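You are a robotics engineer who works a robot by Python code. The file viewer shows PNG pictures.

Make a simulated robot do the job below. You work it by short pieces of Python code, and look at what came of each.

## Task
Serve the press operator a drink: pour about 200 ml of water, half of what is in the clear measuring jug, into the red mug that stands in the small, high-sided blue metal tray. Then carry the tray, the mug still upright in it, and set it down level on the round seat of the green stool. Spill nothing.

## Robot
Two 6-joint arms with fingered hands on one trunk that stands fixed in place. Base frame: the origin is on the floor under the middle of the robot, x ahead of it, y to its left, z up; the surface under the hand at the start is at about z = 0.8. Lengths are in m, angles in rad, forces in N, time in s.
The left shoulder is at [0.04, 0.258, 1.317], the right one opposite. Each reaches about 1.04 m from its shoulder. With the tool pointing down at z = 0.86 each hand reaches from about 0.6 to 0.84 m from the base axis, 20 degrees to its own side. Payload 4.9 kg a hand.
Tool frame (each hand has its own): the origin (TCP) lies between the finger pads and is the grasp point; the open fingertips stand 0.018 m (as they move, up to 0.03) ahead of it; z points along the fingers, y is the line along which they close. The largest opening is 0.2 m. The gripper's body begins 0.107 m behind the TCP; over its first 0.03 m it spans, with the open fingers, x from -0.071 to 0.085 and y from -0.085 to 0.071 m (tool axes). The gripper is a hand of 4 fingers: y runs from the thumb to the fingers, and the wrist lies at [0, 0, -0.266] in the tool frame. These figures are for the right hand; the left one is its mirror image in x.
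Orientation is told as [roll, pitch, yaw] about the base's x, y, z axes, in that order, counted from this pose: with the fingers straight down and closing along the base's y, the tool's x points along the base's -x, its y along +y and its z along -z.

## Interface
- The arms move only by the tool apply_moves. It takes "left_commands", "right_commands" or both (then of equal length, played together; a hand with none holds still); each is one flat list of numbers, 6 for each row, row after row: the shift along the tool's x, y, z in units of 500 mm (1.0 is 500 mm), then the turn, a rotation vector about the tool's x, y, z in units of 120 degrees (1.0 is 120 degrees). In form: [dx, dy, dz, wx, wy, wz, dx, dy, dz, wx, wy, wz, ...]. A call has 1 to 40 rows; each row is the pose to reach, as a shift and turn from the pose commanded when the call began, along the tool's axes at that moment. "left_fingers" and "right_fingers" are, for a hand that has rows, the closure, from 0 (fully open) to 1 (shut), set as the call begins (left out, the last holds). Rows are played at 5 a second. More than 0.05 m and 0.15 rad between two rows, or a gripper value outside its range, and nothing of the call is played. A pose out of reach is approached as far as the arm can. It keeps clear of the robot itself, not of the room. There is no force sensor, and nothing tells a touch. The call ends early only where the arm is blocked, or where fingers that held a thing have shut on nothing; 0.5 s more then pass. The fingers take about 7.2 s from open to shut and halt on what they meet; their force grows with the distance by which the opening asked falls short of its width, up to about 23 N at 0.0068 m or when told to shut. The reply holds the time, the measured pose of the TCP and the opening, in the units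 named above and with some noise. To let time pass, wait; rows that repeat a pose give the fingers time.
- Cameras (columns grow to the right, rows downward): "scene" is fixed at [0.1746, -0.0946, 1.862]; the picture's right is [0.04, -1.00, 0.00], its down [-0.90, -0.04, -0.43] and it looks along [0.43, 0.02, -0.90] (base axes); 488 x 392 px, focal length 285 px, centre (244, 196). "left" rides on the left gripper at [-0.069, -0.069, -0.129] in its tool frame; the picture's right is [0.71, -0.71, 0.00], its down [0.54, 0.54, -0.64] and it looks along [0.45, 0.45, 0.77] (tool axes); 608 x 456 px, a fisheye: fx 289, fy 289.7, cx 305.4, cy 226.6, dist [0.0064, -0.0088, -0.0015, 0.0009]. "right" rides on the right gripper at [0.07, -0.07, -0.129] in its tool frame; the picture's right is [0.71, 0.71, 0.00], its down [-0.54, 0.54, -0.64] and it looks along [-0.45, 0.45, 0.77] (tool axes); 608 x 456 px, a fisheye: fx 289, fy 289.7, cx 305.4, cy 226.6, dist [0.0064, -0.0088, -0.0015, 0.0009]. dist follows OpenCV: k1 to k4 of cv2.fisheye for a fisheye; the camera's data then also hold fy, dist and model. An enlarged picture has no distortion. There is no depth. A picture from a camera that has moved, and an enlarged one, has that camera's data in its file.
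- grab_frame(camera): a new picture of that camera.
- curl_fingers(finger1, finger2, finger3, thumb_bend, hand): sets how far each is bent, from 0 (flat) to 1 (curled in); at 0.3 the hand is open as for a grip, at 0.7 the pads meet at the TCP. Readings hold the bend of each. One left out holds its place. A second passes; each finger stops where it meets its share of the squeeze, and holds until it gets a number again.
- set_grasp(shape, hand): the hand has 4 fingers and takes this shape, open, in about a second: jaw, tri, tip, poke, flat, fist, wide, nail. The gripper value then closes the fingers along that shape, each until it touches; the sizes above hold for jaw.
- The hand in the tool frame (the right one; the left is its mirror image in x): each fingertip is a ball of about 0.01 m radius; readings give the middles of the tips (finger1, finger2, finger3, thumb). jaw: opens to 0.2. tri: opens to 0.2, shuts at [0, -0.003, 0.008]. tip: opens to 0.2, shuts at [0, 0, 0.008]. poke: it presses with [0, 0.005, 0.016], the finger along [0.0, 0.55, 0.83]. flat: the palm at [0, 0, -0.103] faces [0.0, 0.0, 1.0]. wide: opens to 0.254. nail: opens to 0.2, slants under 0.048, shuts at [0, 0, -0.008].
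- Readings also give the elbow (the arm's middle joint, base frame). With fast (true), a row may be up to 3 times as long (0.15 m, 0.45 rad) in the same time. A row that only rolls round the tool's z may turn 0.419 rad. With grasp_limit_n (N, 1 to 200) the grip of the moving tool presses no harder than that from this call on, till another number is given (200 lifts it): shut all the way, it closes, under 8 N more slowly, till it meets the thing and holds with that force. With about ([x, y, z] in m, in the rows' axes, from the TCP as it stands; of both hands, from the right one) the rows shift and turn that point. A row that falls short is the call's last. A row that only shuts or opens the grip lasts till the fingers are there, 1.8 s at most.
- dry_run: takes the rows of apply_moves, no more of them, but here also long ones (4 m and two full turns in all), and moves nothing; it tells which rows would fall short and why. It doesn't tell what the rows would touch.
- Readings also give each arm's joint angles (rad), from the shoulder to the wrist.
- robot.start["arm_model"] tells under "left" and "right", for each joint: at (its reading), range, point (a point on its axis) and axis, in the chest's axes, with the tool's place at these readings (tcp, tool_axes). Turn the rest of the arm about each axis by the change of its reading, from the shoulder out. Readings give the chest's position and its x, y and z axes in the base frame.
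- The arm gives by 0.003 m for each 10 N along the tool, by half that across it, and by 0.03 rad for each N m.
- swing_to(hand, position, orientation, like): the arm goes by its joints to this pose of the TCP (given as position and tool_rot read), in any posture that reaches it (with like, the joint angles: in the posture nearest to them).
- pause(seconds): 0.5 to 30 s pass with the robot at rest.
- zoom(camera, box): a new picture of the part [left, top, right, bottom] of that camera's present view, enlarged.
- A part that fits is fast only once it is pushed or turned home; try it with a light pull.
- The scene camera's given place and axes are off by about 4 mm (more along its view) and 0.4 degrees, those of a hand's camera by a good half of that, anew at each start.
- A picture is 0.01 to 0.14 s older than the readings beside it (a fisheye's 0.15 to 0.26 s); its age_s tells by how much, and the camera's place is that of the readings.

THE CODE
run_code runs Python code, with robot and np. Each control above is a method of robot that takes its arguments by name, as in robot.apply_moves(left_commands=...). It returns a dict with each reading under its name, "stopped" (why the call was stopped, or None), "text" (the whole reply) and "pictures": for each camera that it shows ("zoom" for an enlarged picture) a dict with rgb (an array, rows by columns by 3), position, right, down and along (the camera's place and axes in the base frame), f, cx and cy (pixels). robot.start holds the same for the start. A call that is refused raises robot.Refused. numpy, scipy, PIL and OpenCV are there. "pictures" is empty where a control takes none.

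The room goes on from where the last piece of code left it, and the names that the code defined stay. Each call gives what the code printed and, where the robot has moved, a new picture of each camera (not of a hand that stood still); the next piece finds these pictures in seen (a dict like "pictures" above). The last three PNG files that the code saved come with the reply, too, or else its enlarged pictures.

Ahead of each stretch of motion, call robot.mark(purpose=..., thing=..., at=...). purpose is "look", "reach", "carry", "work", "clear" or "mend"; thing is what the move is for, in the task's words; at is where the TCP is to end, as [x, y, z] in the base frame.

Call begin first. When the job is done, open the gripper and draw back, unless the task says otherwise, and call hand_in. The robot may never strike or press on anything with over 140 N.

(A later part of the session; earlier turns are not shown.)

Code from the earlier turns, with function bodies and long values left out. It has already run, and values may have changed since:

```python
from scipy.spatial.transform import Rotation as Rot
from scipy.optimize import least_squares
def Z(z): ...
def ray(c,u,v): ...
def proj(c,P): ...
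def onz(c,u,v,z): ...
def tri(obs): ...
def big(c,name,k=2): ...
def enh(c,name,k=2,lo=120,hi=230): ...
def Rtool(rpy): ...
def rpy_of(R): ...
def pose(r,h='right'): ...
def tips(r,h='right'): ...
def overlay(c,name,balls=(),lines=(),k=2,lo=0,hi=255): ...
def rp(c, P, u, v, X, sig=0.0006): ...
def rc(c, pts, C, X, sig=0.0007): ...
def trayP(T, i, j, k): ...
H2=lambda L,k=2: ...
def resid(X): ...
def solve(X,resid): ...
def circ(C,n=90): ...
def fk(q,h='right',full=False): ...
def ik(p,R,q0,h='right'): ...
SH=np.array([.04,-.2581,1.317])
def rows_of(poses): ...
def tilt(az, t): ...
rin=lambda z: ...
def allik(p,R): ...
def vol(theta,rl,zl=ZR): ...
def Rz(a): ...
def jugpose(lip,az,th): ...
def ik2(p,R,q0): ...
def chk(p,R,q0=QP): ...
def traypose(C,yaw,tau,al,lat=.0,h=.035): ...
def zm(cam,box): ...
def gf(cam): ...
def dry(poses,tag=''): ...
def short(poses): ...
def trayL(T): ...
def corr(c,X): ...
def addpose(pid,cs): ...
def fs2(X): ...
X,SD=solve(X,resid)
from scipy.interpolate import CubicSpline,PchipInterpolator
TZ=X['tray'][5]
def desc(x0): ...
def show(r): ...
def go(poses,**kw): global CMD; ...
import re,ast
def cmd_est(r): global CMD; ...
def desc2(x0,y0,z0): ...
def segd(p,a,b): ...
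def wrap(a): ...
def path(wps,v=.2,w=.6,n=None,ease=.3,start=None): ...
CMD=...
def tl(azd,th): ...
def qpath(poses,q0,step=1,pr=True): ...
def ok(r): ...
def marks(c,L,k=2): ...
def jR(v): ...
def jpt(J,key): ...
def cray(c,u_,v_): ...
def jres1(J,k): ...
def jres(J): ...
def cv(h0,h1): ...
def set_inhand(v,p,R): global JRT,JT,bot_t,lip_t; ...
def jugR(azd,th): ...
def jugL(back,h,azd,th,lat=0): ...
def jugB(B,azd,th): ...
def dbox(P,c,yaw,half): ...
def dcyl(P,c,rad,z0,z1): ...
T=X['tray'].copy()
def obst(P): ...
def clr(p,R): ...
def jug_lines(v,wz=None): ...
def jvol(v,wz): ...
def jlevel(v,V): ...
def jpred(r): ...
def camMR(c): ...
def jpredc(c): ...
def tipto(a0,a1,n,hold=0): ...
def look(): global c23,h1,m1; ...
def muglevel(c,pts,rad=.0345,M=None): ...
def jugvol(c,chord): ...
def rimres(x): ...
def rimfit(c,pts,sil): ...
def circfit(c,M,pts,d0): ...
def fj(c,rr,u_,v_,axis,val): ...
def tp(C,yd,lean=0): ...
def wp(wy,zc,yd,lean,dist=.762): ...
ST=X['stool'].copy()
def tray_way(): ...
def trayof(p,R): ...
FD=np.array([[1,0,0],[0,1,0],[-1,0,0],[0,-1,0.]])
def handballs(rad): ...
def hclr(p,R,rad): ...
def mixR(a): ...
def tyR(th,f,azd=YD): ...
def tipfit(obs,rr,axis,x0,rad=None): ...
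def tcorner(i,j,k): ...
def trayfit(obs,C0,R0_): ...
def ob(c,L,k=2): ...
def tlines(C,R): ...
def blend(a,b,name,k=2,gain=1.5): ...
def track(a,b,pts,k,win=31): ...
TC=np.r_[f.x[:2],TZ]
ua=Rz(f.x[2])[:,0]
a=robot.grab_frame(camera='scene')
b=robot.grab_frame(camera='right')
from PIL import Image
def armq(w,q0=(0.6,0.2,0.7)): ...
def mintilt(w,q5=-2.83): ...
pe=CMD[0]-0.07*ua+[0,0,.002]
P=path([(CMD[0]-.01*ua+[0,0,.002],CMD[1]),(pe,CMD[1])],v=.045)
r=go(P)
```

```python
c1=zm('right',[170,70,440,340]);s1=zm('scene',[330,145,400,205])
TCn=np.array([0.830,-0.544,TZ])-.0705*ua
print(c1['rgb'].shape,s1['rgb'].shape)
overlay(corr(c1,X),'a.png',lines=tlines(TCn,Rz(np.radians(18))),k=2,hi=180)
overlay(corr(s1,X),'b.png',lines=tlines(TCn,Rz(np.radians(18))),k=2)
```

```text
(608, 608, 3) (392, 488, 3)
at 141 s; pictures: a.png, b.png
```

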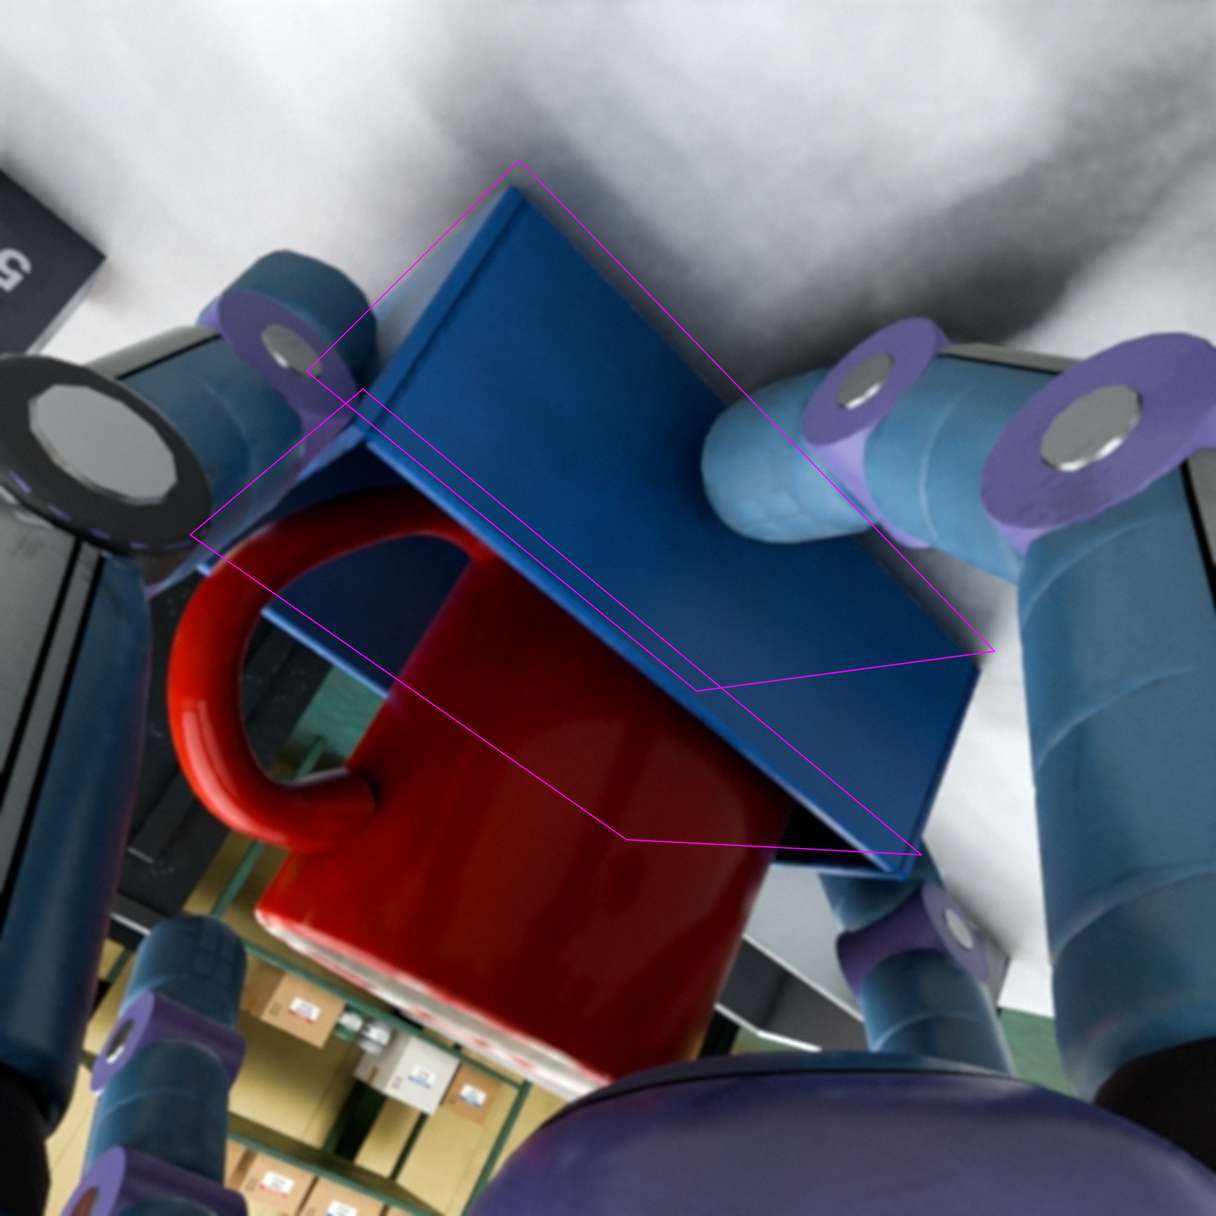

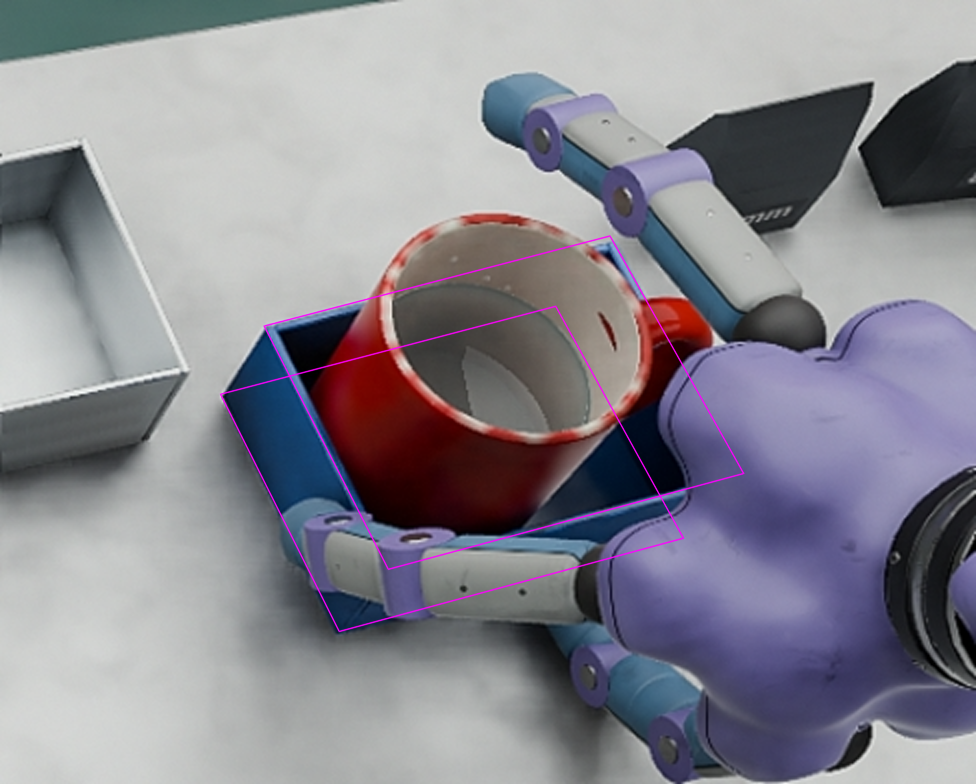

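```python
oh=ob(c1,[(513,184,(-1,-1,0)),(355,425,(-1,-1,1)),(980,668,(-1,1,0)),(905,877,(-1,1,1)),(196,570,(1,-1,1))])
os_=ob(s1,[(265,327,(1,1,1)),(222,396,(1,1,0)),(612,241,(1,-1,1)),(338,632,(-1,1,0))])
trayfit(oh,TCn,Rz(np.radians(18)));trayfit(oh+os_,TCn,Rz(np.radians(18)))
print(TCn,T)
print([onz(corr(s1,X),u/2,v/2,TZ+.098) for u,v in[(381,298),(500,213),(652,350),(545,443)]])
print(tips(r))
print(FD)
```

```text
tray [ 0.7661 -0.5609  0.7979] roll,pitch,yaw [ 0.5317 -1.0559 19.0487] res 1.57
tray [ 0.7615 -0.5648  0.7986] roll,pitch,yaw [-0.8906  0.8445 17.6965] res 2.95
[ 0.7628 -0.5654  0.7949] [ 0.8292 -0.5491  0.2787  0.0894  0.1199  0.7949  0.0437]
[array([ 0.765 , -0.5092,  0.8929]), array([ 0.7962, -0.5491,  0.8929]), array([ 0.7497, -0.5872,  0.8929]), array([ 0.7169, -0.5507,  0.8929])]
[[ 0.7074 -0.5906  0.8152]
 [ 0.7205 -0.5071  0.8332]
 [ 0.8265 -0.5544  0.9095]
 [ 0.7612 -0.6353  0.8274]]
[[ 1.  0.  0.]
 [ 0.  1.  0.]
 [-1.  0.  0.]
 [ 0. -1.  0.]]
at 141 s; pictures: none, as the robot has not moved
```

```python
import linecache
fn=go.__code__.co_filename;print(fn)
pre=re.sub(r'\d+.*','',fn)
ks=[k for k in linecache.cache if k.startswith(pre)]
print(len(ks))
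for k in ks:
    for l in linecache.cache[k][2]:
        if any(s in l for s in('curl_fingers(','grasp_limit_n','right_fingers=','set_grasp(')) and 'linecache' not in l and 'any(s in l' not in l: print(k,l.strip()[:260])
```

```text
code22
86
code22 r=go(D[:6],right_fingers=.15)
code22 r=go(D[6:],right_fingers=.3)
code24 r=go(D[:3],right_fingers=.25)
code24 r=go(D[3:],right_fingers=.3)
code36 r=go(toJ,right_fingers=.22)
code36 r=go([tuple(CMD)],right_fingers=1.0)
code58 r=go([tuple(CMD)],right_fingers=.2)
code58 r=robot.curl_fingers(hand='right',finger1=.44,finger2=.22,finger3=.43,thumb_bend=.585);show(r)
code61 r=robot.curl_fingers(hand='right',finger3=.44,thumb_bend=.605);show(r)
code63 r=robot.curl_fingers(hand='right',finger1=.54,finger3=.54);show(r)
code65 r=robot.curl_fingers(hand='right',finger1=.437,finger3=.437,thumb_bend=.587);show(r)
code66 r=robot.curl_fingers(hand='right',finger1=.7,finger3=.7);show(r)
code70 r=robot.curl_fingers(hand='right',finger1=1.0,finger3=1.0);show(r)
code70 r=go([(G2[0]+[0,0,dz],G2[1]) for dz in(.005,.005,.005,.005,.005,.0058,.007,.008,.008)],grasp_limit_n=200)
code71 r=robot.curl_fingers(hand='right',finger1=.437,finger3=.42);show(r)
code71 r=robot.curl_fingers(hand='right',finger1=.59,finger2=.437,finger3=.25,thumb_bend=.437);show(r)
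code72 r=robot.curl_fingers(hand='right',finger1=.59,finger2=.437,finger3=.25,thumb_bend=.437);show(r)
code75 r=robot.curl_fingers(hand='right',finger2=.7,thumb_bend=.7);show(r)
at 141 s; pictures: none, as the robot has not moved
```

```python
YD=18.3;TC=np.array([.7643,-.5637,TZ]);ua=Rz(np.radians(YD))[:,0];ul=Rz(np.radians(YD))[:,1]
MUG=np.r_[(TC+.0175*ul)[:2],.893,.04]
TCo=np.array([.8292,-.5491,TZ]);uao=Rz(T[2])[:,0];ulo=Rz(T[2])[:,1]
def obst(P):
    return np.c_[dcyl(P,MUG[:2],.04,TZ,MUG[2]),dbox(P,TC+[0,0,.022],np.radians(YD),np.array([.045,.06,.022])),dbox(P,TCo+.153*ulo+.01*uao+[0,0,.022],T[2],np.array([.045,.06,.022])),dbox(P,TCo-.296*ulo+[0,0,.034],T[2],np.array([.013,.2,.034])),P[:,2]-TZ]
def grip(a,b,h,tx,ty,k):
    z=np.array([tx,-ty,-1.]);z/=np.linalg.norm(z)
    R=tilt(np.arctan2(z[1],z[0]),np.arccos(-z[2]))@Rz(k*np.pi/2)@Rtool([0,0,0]);p=np.array([a,b,h])-.008*z
    rad=[]
    for d in FD:
        u=R@d;i=int(abs(u[1])>abs(u[0]));rad.append((np.sign(u[i])*[.0547,.07][i]-[a,b][i])/u[i])
    return p,R,np.array(rad)
hb=np.array([[0,.0175-.04-.027*np.sin(t),.055+.028*np.cos(t)] for t in np.linspace(0,np.pi,15)])
def fclr(p,R,rad):
    B=handballs(rad);P=p+B[:,:3]@R.T
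    dm=dcyl(P,np.array([0,.0175]),.04,0,.098)-B[:,3];dh=np.linalg.norm(P[:,None]-hb,axis=2).min(1)-.006-B[:,3];dt=dbox(P,np.array([0,0,.0218]),0,np.array([.0447,.06,.0218]))-B[:,3]
    f=lambda d:np.round([d[15*i:15*i+15].min()*1000 for i in range(5)])
    return f(dm),f(dh),f(dt),f(P[:,2]-B[:,3])
for par in[(-.012,.018,.021,.2,.16),(-.015,.022,.02,.2,.16),(-.008,.025,.021,.2,.16),(-.01,.03,.02,.2,.16)]:
    p,R,rad=grip(*par,0);print(par,rad);print(np.round([p+R@(d*a+[0,0,.008]) for d,a in zip(FD,rad)],4).tolist());print(*fclr(p,R,rad))
for k in(0,-1,-2,1):
    GP,GR,rad=grip(-.012,.02,.021,.2,.16,k)
    Gp=tp(TC,YD);sol=[q for q in allik(*Gp) if q[1]<1.5]
    C,_,_=wp(-.105,ST[2]+.004,YD+92,0,.765)
    print(k,np.round(sol,2).tolist(),'\n  stool',C,np.round([q for q in allik(*tp(C,YD+92)) if q[1]<1.5],2).tolist())
```

```text
(-0.012, 0.018, 0.021, 0.2, 0.16) [0.0435 0.0526 0.068  0.0891]
[[-0.0547, 0.0173, 0.0126], [-0.0112, 0.07, 0.0128], [0.0547, 0.019, 0.0342], [-0.0134, -0.07, 0.0348]]
[ 5.  4.  5. 21. 36.] [53. 78. 53.  9. 58.] [ 0.  0.  0. -1. 80.] [  3.   3.  24.  25. 120.]
(-0.015, 0.022, 0.02, 0.2, 0.16) [0.0405 0.0486 0.0711 0.0931]
[[-0.0547, 0.0214, 0.0122], [-0.0143, 0.07, 0.0125], [0.0547, 0.0231, 0.0338], [-0.0164, -0.07, 0.0344]]
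[ 5.  4.  3. 19. 37.] [56. 79. 56. 10. 59.] [ 0.  0.  0. -2. 81.] [  2.   2.  24.  24. 119.]
(-0.008, 0.025, 0.021, 0.2, 0.16) [0.0476 0.0456 0.0639 0.0962]
[[-0.0547, 0.0243, 0.0118], [-0.0073, 0.07, 0.0139], [0.0547, 0.026, 0.0334], [-0.0095, -0.07, 0.0359]]
[ 5.  3.  5. 15. 38.] [58. 78. 57.  3. 60.] [ 0.  0.  0. -3. 81.] [  2.   4.  23.  26. 120.]
(-0.01, 0.03, 0.02, 0.2, 0.16) [0.0456 0.0405 0.066  0.1012]
[[-0.0547, 0.0293, 0.0112], [-0.0094, 0.07, 0.0137], [0.0547, 0.031, 0.0328], [-0.0115, -0.07, 0.0357]]
[ 6.  3.  6. 12. 38.] [61. 78. 61.  4. 61.] [-0.  0.  0. -3. 81.] [  1.   4.  23.  26. 119.]
0 [[0.77, 0.41, 0.0, 0.81, 0.76, -1.63, -1.68]] 
  stool [ 0.547  -0.0223  0.4475] []
-1 [[0.77, 0.41, 0.0, 0.81, 0.76, -1.64, -0.11]] 
  stool [ 0.547  -0.0223  0.4475] [[0.43, -0.21, 0.0, 0.47, 0.31, -0.95, -1.63]]
-2 [[0.77, 0.41, 0.0, 0.81, 0.76, -1.64, 1.46]] 
  stool [ 0.547  -0.0223  0.4475] [[0.43, -0.21, 0.0, 0.47, 0.31, -0.95, -0.06]]
1 [] 
  stool [ 0.547  -0.0223  0.4475] [[0.43, -0.21, 0.0, 0.47, 0.31, -0.95, 1.51]]
at 141 s; pictures: none, as the robot has not moved
```

```python
GP,GR,RAD=grip(-.012,.019,.0215,.2,.16,-1);print(RAD)
Gp=tp(TC,YD);PRE=(Gp[0]+[0,0,.12],Gp[1])
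qE,e=ik2(*PRE,[.77,.41,0,.81,.76,-1.64,-.11]);print(qE,e)
A=(CMD[0]+[0,0,.035],CMD[1]);qA,e=ik2(*A,r['right_joint angles']);print(qA,e)
B=(CMD[0]+[.018,.012,.12],tilt(np.radians(20),.12)@CMD[1]);qB,e=ik2(*B,qA);print(qB,e)
def flip(qB,qE,wm=(.665,-.565,1.185),q5m=-1.2,st=.135):
    xm,_=armq(np.array(wm));idx=[0,1,3]
    f=qB[5]/(qB[5]-qE[5]);s=np.linspace(0,1,1201);Q=np.zeros((len(s),7))
    Q[:,idx]=PchipInterpolator([0,f,1],[qB[idx],xm,qE[idx]])(s)
    Q[:,5]=qB[5]+(qE[5]-qB[5])*s
    Q[:,4]=PchipInterpolator([0,f-.04,f+.04,1],[qB[4],q5m,q5m,qE[4]])(s)
    Q[:,6]=qB[6]+(qE[6]-qB[6])*s
    F=[fk(q) for q in Q];Rs=Rot.from_matrix(np.array([x[1] for x in F]));Ps=np.array([x[0] for x in F])
    d=np.r_[0,np.cumsum(np.maximum((Rs[:-1].inv()*Rs[1:]).magnitude(),np.linalg.norm(np.diff(Ps,axis=0),axis=1)*3))]
    n=int(np.ceil(d[-1]/st))+2;w=np.r_[.3,.7,np.ones(n-4),.7,.3];tt=np.cumsum(w)/w.sum()*d[-1]
    Qr=np.array([np.interp(tt,d,Q[:,j]) for j in range(7)]).T
    return [fk(q) for q in Qr],Qr,d[-1]
for q5m in(-2.3,-1.8,-1.4,-1.0,-.6,-.2,.3):
    Pf,Qr,L=flip(qB,qE,q5m=q5m);print(q5m,round(L,2),len(Pf),np.min([hclr(p,R,[.11]*4) for p,R in Pf],0))
```

```text
[0.0516 0.068  0.0901 0.0435]
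[ 0.8232  0.4531  0.      1.012   0.9447 -1.987   0.0852] 0.0
[ 0.4977  0.6857  0.      1.0795 -2.5599  1.373   0.5084] 0.0
[ 0.499   0.7493  0.      1.2135 -2.4646  1.3723  0.5892] 0.0
-2.3 4.55 36 [  6.  48.  79.  82.  80. 108.  70.]
-1.8 4.18 33 [  2.  48.  78. 101.  81. 109.  70.]
-1.4 4.06 33 [  4.  49.  77. 100.  80. 109.  70.]
-1.0 4.05 33 [  8.  48.  76.  89.  80. 109.  70.]
-0.6 4.14 33 [ 10.  48.  74.  85.  80. 109.  70.]
-0.2 4.33 35 [ 10.  48.  73. 100.  80. 109.  70.]
0.3 4.73 38 [ 11.  48.  74.  81.  79. 109.  70.]
at 141 s; pictures: none, as the robot has not moved
```

```python
PRE=(Gp[0]+[0,0,.145],Gp[1])
qE,e=ik2(*PRE,qE);print(qE,e)
for q5m in(-1.4,-1.0,-.6):
    Pf,Qr,L=flip(qB,qE,wm=(.675,-.565,1.2),q5m=q5m);print(q5m,round(L,2),len(Pf),np.min([hclr(p,R,[.11]*4) for p,R in Pf],0))
    dry([A,B]+Pf+[(Gp[0]+[0,0,.07],Gp[1]),Gp])
print(np.round(Qr,2))
```

```text
[ 0.8473  0.459   0.      1.0349  0.9812 -2.0551  0.1231] 0.0
-1.4 4.12 33 [  3.  49.  97. 101.  81. 110.  72.]
 every row is in reach
-1.0 4.12 33 [  7.  49.  96.  98.  80. 110.  72.]
 every row is in reach
-0.6 4.21 34 [ 10.  49.  93.  92.  80. 110.  72.]
 every row is in reach
[[ 0.5   0.75  0.    1.21 -2.42  1.36  0.59]
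 [ 0.52  0.74  0.    1.2  -2.33  1.32  0.58]
 [ 0.53  0.73  0.    1.19 -2.2   1.27  0.58]
 [ 0.55  0.71  0.    1.17 -2.06  1.22  0.57]
 [ 0.57  0.7   0.    1.16 -1.93  1.16  0.56]
 [ 0.59  0.69  0.    1.14 -1.79  1.11  0.55]
 [ 0.61  0.67  0.    1.12 -1.66  1.05  0.54]
 [ 0.63  0.66  0.    1.11 -1.52  0.98  0.54]
 [ 0.65  0.64  0.    1.09 -1.39  0.91  0.53]
 [ 0.68  0.63  0.    1.07 -1.25  0.84  0.52]
 [ 0.7   0.61  0.    1.05 -1.12  0.76  0.51]
 [ 0.73  0.59  0.    1.03 -0.98  0.67  0.49]
 [ 0.76  0.57  0.    1.01 -0.85  0.57  0.48]
 [ 0.79  0.55  0.    0.99 -0.73  0.44  0.46]
 [ 0.81  0.53  0.    0.97 -0.63  0.29  0.44]
 [ 0.83  0.52  0.    0.96 -0.6   0.14  0.42]
 [ 0.84  0.51  0.    0.96 -0.6   0.01  0.4 ]
 [ 0.84  0.5   0.    0.96 -0.6  -0.11  0.39]
 [ 0.84  0.5   0.    0.96 -0.59 -0.24  0.37]
 [ 0.84  0.49  0.    0.96 -0.57 -0.38  0.35]
 [ 0.84  0.49  0.    0.96 -0.53 -0.53  0.33]
 [ 0.84  0.48  0.    0.96 -0.46 -0.68  0.31]
 [ 0.84  0.48  0.    0.96 -0.38 -0.83  0.29]
 [ 0.84  0.47  0.    0.96 -0.27 -0.98  0.27]
 [ 0.85  0.47  0.    0.97 -0.15 -1.13  0.25]
 [ 0.85  0.47  0.    0.97 -0.02 -1.27  0.23]
 [ 0.85  0.46  0.    0.98  0.11 -1.4   0.21]
 [ 0.85  0.46  0.    0.99  0.25 -1.52  0.2 ]
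 [ 0.85  0.46  0.    1.    0.4  -1.64  0.18]
 [ 0.85  0.46  0.    1.    0.54 -1.75  0.16]
 [ 0.85  0.46  0.    1.01  0.69 -1.86  0.15]
 [ 0.85  0.46  0.    1.02  0.84 -1.96  0.14]
 [ 0.85  0.46  0.    1.03  0.94 -2.03  0.13]
 [ 0.85  0.46  0.    1.03  0.98 -2.06  0.12]]
at 141 s; pictures: scene
```

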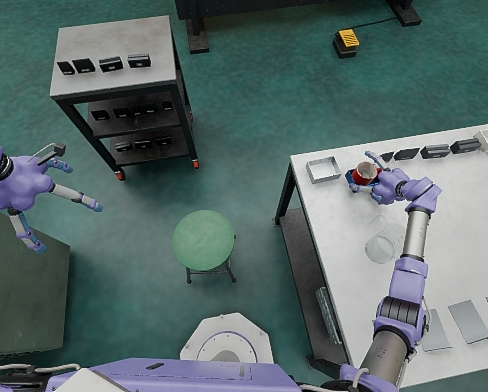

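```python
B=(CMD[0]+[.02,.012,.15],tilt(np.radians(25),.14)@CMD[1]);qB,e=ik2(*B,qA)
PRE=(Gp[0]+[0,0,.135],Gp[1]);qE,e=ik2(*PRE,qE)
Pf,Qr,L=flip(qB,qE,wm=(.675,-.565,1.205),q5m=-1.0)
p0,R0=CMD
up=[(p0+[0,0,.004]-.001*ua,R0),(p0+[0,0,.016]-.002*ua,R0),(p0+[0,0,.038]-.002*ua,R0),(p0+[0,0,.066]-.001*ua,R0),(p0+[.002,.001,.096],tilt(np.radians(25),.02)@R0),(p0+[.009,.005,.126],tilt(np.radians(25),.07)@R0)]
P=up+Pf;print(len(P),short(P))
rr=[.0375,.097,.119,.078]
print(np.min([hclr(p,R,rr) for p,R in up],0),np.min([hclr(p,R,rr) for p,R in Pf],0))
print(np.round([Rot.from_matrix(a[1].T@b[1]).magnitude() for a,b in zip(P,P[1:])],3).max(),max(np.linalg.norm(a[0]-b[0]) for a,b in zip(P,P[1:])))
robot.mark(purpose='mend',thing='regrip the blue metal tray from above',at=[float(x) for x in PRE[0]])
r=robot.curl_fingers(hand='right',finger2=.35,thumb_bend=.41);show(r)
t_=np.array(r['right_fingertips'])
if t_[1,1]>.085 and t_[3,1]<-.07 and 'every row' in short(P):
    r=go(P)
```

```text
39 every row is in reach
[20. 10. 59. 77. 12. 64. 34.] [ 42.  96. 111. 114. 131. 121.  83.]
0.133 0.038320685658062306
t 142.0 stopped None p [ 0.7304 -0.5827  0.8417] err [ 0.2378  1.4938 -0.0202] roterr [ 0.0974 -0.6248  0.2935] 
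 q [0.499, 0.654, 0.0, 1.004, -2.536, 1.304, 0.475] w 0.0708 bend [0.59, 0.35, 0.25, 0.42] 
 tips [[0.0375, 0.0011, 0.0074], [0.0003, 0.0974, 0.0091], [-0.1186, -0.0001, 0.0052], [-0.0003, -0.0772, 0.009]]
t 150.3 stopped None p [ 0.7458 -0.5481  0.9575] err [ 0.7199  0.6382 -1.6889] roterr [-0.6229 -0.2705  0.1801] 
 q [0.833, 0.456, 0.0, 1.028, 0.958, -2.019, 0.106] w 0.0753 bend [0.59, 0.35, 0.25, 0.42] 
 tips [[0.0375, 0.0011, 0.0074], [0.0002, 0.0968, 0.0085], [-0.1186, -0.0001, 0.0052], [-0.0001, -0.0829, 0.0078]]
at 150 s; pictures: scene, right
```

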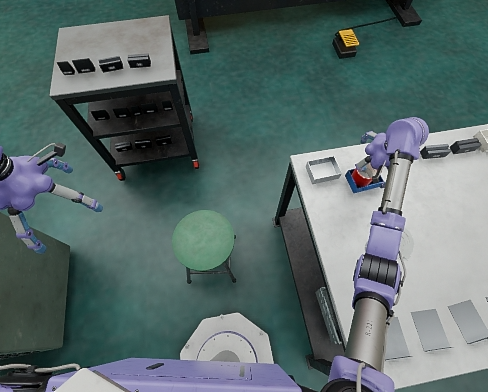

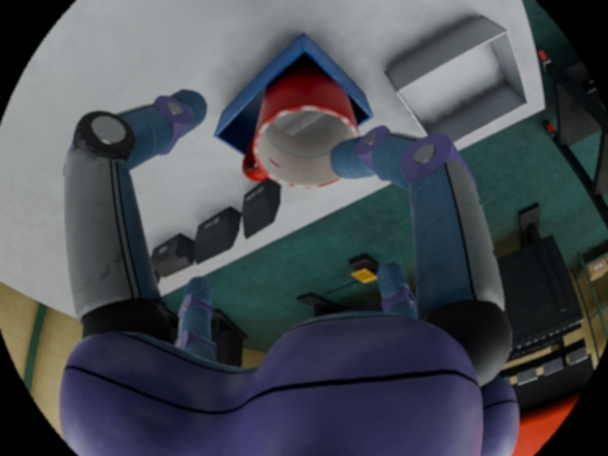

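```python
R0=np.diag([-1.,1,-1]);show(r)
c2=zm('right',[200,15,400,215]);s2=zm('scene',[335,150,400,202])
overlay(corr(c2,X),'a.png',lines=tlines(TC,Rz(np.radians(YD))),k=2,hi=200)
overlay(corr(s2,X),'b.png',lines=tlines(TC,Rz(np.radians(YD))),k=2)
```

```text
t 150.3 stopped None p [ 0.7458 -0.5481  0.9575] err [ 0.7199  0.6382 -1.6889] roterr [-0.0041 -0.005  -0.0016] 
 q [0.833, 0.456, 0.0, 1.028, 0.958, -2.019, 0.106] w 0.0753 bend [0.59, 0.35, 0.25, 0.42] 
 tips [[0.0375, 0.0011, 0.0074], [0.0002, 0.0968, 0.0085], [-0.1186, -0.0001, 0.0052], [-0.0001, -0.0829, 0.0078]]
at 150 s; pictures: a.png, b.png
```

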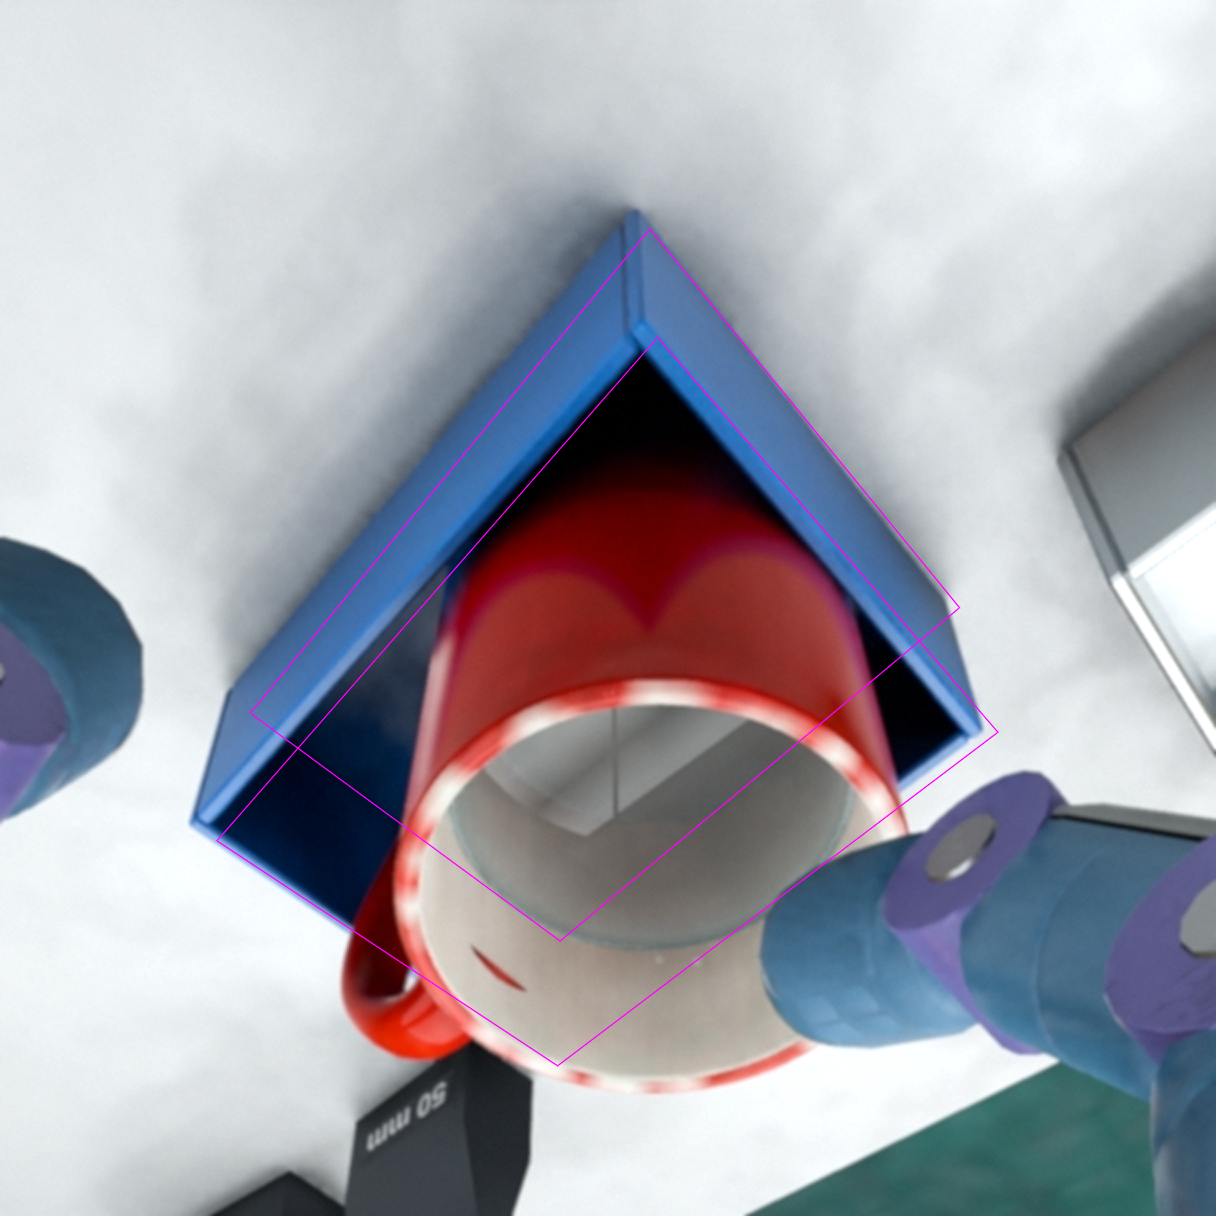

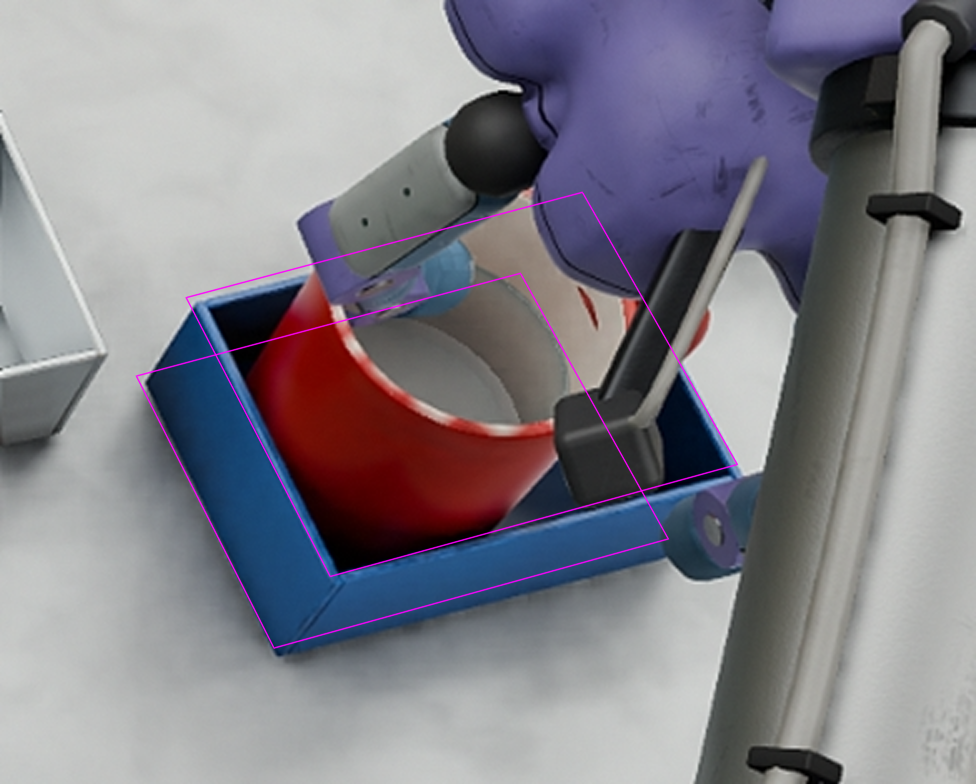

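```python
oh=ob(c2,[(636,207,(-1,1,0)),(641,320,(-1,1,1)),(229,690,(-1,-1,0)),(190,824,(-1,-1,1)),(984,732,(1,1,1)),(947,603,(1,1,0))])
os_=ob(s2,[(194,303,(1,1,1)),(144,384,(1,1,0)),(277,657,(-1,1,0)),(335,583,(-1,1,1)),(742,477,(-1,-1,1))])
Ch,Rh=trayfit(oh,TC,Rz(np.radians(YD)));Cb,Rb=trayfit(oh+os_,TC,Rz(np.radians(YD)))
def flat(obs,z,x0):
    def res(x):
        out=[]
        for c,u_,v_,ijk in obs:
            o,d=ray(corr(c,X),u_,v_);q=np.r_[x[:2],z]+Rz(x[2])@tcorner(*ijk)-o;out+=list((q-d*(q@d))*1000)
        return np.array(out)
    f=least_squares(res,x0,x_scale=.001);print('flat',f.x[:2],np.degrees(f.x[2]),np.abs(f.fun).max().round(2));return f.x
flat(oh,TZ,[.76,-.56,.3]);flat(os_,TZ,[.76,-.56,.3])
print(tips(r))
robot.mark(purpose='reach',thing='blue metal tray',at=[float(x) for x in Gp[0]])
r=go([(CMD[0]+np.array([-.003,-.003,-.006])*f,CMD[1]) for f in(.3,.7,1)],right_fingers=.35)
```

```text
tray [ 0.7594 -0.5649  0.7964] roll,pitch,yaw [ 1.1941  0.1715 17.3065] res 0.37
tray [ 0.7599 -0.5649  0.7956] roll,pitch,yaw [ 0.7651  0.5797 17.2456] res 1.05
flat [ 0.7603 -0.5656] 16.99489080751768 0.76
flat [ 0.7614 -0.5651] 17.59452367405752 0.44
[[ 0.7376 -0.5131  0.9445]
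 [ 0.8374 -0.5175  0.9683]
 [ 0.7817 -0.6604  0.9715]
 [ 0.6709 -0.5756  0.9336]]
t 151.4 stopped None p [ 0.7429 -0.5517  0.9535] err [0.8199 0.0382 0.3111] roterr [-0.0031 -0.0047 -0.0036] 
 q [0.82, 0.463, 0.0, 1.037, 0.965, -2.014, 0.105] w 0.1363 bend [0.44, 0.44, 0.43, 0.42] 
 tips [[0.0754, -0.0005, 0.0073], [0.0, 0.0754, 0.0077], [-0.0771, 0.0001, 0.0079], [0.0012, -0.081, 0.0087]]
at 151 s; pictures: scene, right
```

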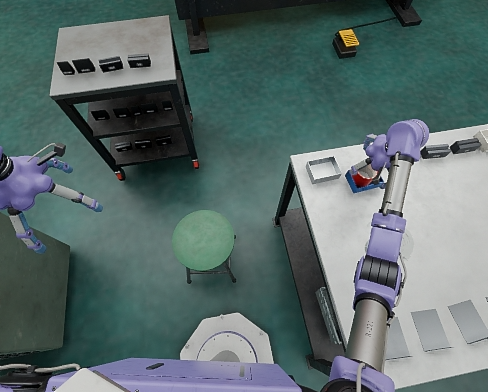

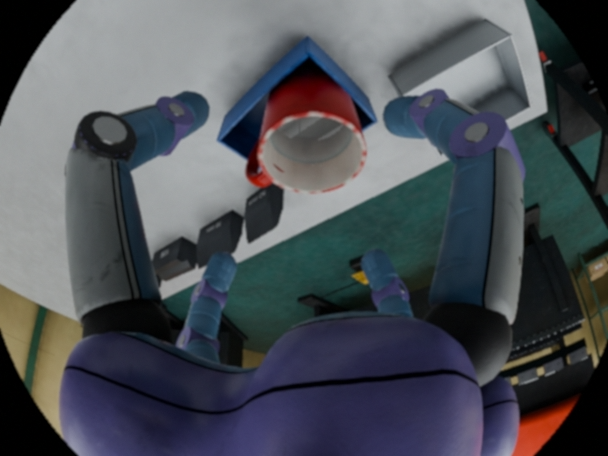

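```python
YD=17.2;TC=np.array([.7602,-.5652,TZ+.001]);ua=Rz(np.radians(YD))[:,0];ul=Rz(np.radians(YD))[:,1];MUG=np.r_[(TC+.0175*ul)[:2],.893,.04]
AB=(-.012,.019);HF=.0335
def gs(s,dz=0):
    p,R,rad=grip(*AB,HF-.2*s*.0667,.2*s,.16*s,-1);Rt=Rz(np.radians(YD));return TC+Rt@p+[0,0,dz],Rt@R
def intray(r,C=None,R=None): return np.round((tips(r)-(TC if C is None else C))@(Rz(np.radians(YD)) if R is None else R),4)
P=path([gs(.85,.085),gs(.7,.04),gs(.62,.002)],v=.07,ease=.4)
print(len(P),short(P));qpath(P,r['right_joint angles'],pr=False)
for i,(p,R) in enumerate(P): 
    ra=min(.103,.075+.011*.2*i);print(i,round(ra,3),hclr(p,R,[ra]*4)[:5])
```

```text
15 every row is in reach
min [ 0.8217  0.3995  0.      0.6395  0.7531 -2.0155 -0.102   0.      0.7032] 
max [ 0.8898  0.4633  0.      1.0302  0.9685 -1.6937  0.1007  0.      0.7524]
0 0.075 [ 43.  89.  97. 113. 126.]
1 0.077 [ 43.  87.  95. 111. 123.]
2 0.079 [ 41.  83.  90. 107. 118.]
3 0.082 [ 39.  77.  83. 101. 110.]
4 0.084 [37. 68. 73. 92. 98.]
5 0.086 [32. 59. 63. 83. 85.]
6 0.088 [27. 51. 54. 75. 72.]
7 0.09 [27. 39. 47. 69. 59.]
8 0.093 [27. 27. 42. 65. 46.]
9 0.095 [24. 16. 40. 63. 33.]
10 0.097 [23. 10. 40. 62. 22.]
11 0.099 [18.  9. 40. 61. 13.]
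12 0.101 [15. 10. 40. 61.  8.]
13 0.103 [14. 11. 40. 60.  6.]
14 0.103 [13. 11. 40. 60.  6.]
at 151 s; pictures: scene
```

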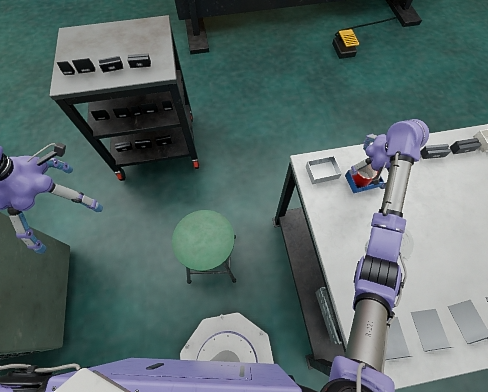

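```python
r=go(P,right_fingers=.08)
print(intray(r))
c3=zm('right',[120,10,490,340]);s3=zm('scene',[325,140,410,210])
overlay(corr(c3,X),'a.png',[(P_,.01) for P_ in tips(r)],lines=tlines(TC,Rz(np.radians(YD))),k=2,hi=200)
overlay(corr(s3,X),'b.png',[(P_,.01) for P_ in tips(r)],lines=tlines(TC,Rz(np.radians(YD))),k=2)
```

```text
t 155.5 stopped None p [ 0.7411 -0.5497  0.8311] err [-0.8505  0.4392  0.0307] roterr [ 0.0028 -0.0019  0.0039] 
 q [0.888, 0.403, 0.0, 0.642, 0.761, -1.693, -0.106] w 0.184 bend [0.33, 0.33, 0.33, 0.33] 
 tips [[0.1008, -0.0007, 0.0083], [0.0006, 0.1018, 0.0082], [-0.1024, -0.0006, 0.0082], [0.0, -0.1019, 0.0084]]
[[-0.0131  0.12    0.0172]
 [ 0.0884  0.0213  0.0397]
 [-0.0135 -0.0823  0.0368]
 [-0.1137  0.0187  0.0141]]
at 155 s; pictures: scene, right, a.png, b.png
```

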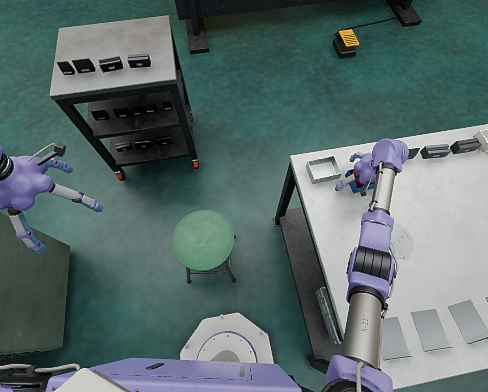

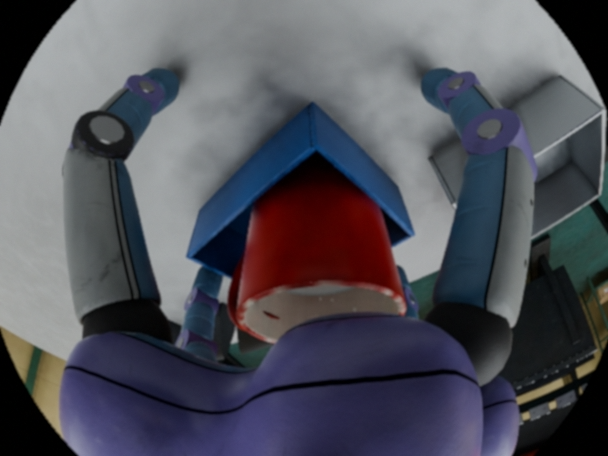

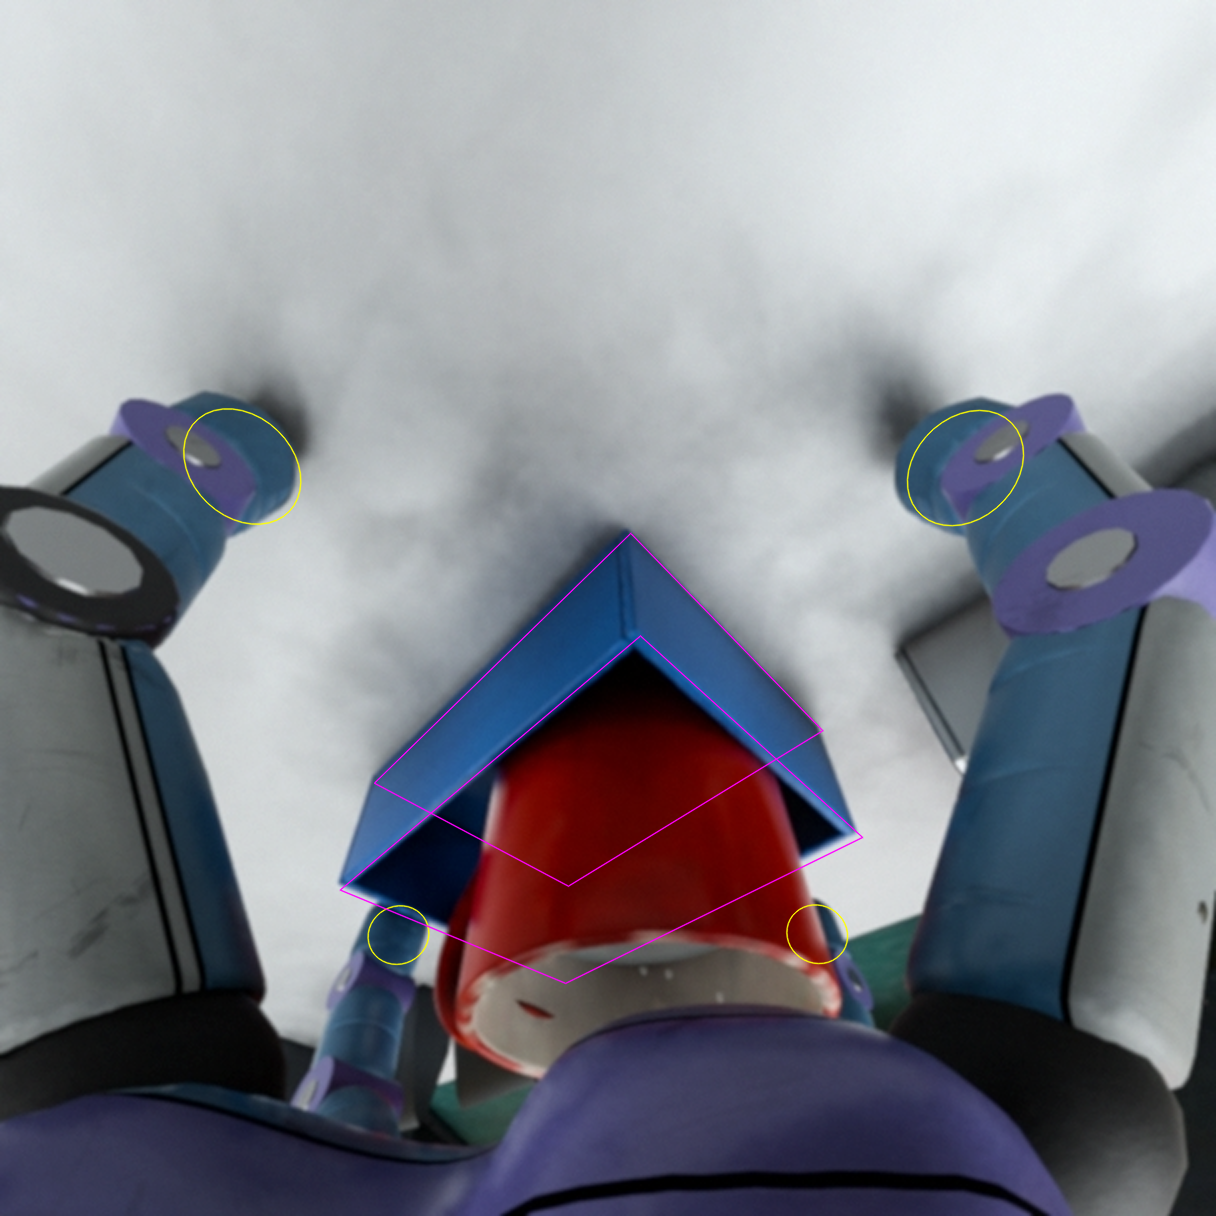

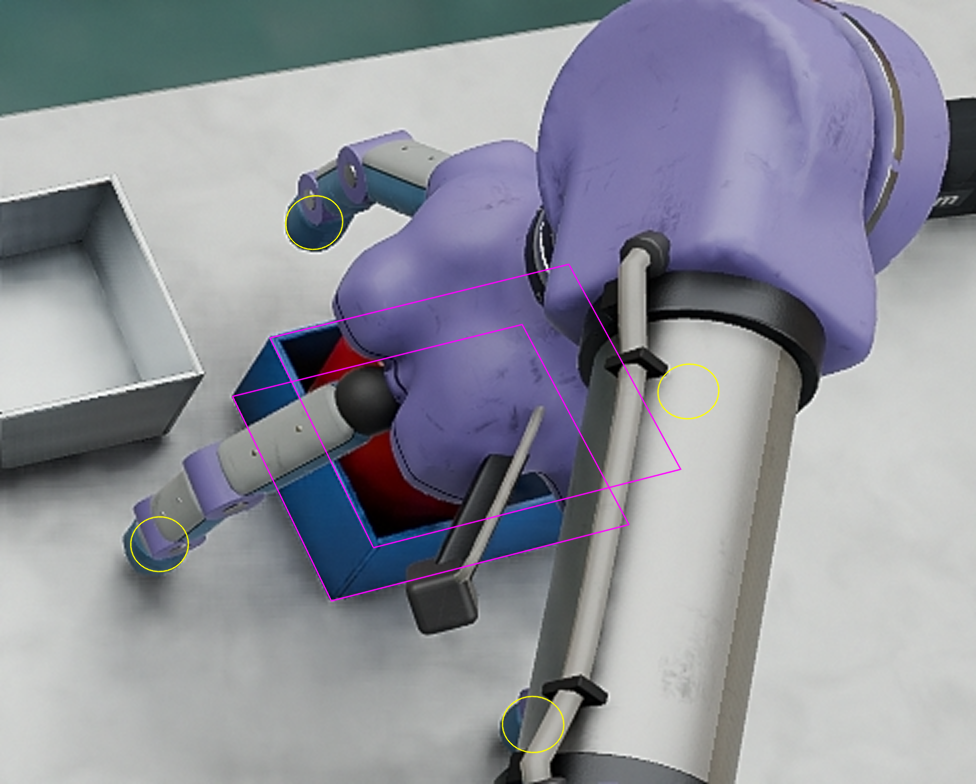

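```python
ts=np.arange(1,23)*.2
P=[gs(min(.97,.0225/(.2*(.102-.0122*t+.067))-.045*max(0,1-t)),.002-.0018*min(1,t/1.2)) for t in ts]
r=go(P,right_fingers=1.0);print(intray(r))
r=robot.pause(seconds=1.2);show(r);print(intray(r));rG4=r
c4=zm('right',[120,10,490,340]);s4=zm('scene',[325,140,410,210])
overlay(corr(c4,X),'a.png',[(P_,.01) for P_ in tips(r)],lines=tlines(TC,Rz(np.radians(YD))),k=2,hi=200)
overlay(corr(s4,X),'b.png',[(P_,.01) for P_ in tips(r)],lines=tlines(TC,Rz(np.radians(YD))),k=2)
```

```text
t 160.0 stopped None p [ 0.743  -0.5486  0.83  ] err [1.677  1.2925 5.5367] roterr [-0.0011  0.0044 -0.0035] 
 q [0.778, 0.408, 0.0, 0.81, 0.763, -1.665, -0.068] w 0.1044 bend [0.55, 0.51, 0.39, 0.5] 
 tips [[0.0467, -0.0064, 0.006], [-0.0002, 0.0574, 0.0074], [-0.0872, -0.0046, 0.0075], [0.0001, -0.0534, 0.0056]]
[[-0.0159  0.0661  0.02  ]
 [ 0.0462  0.0203  0.0375]
 [-0.0162 -0.0664  0.039 ]
 [-0.063   0.0196  0.0188]]
t 161.3 stopped None p [ 0.743  -0.5487  0.8299] err [1.677  1.1925 5.4367] roterr [ 0.0011  0.0041 -0.0034] 
 q [0.777, 0.408, 0.0, 0.812, 0.763, -1.665, -0.07] w 0.1039 bend [0.55, 0.51, 0.39, 0.5] 
 tips [[0.0467, -0.0064, 0.006], [-0.0002, 0.0574, 0.0074], [-0.0872, -0.0046, 0.0075], [0.0001, -0.0534, 0.0056]]
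[[-0.0159  0.0661  0.02  ]
 [ 0.0462  0.0202  0.0374]
 [-0.0162 -0.0665  0.0388]
 [-0.063   0.0195  0.0186]]
at 162 s; pictures: scene, right, a.png, b.png
```

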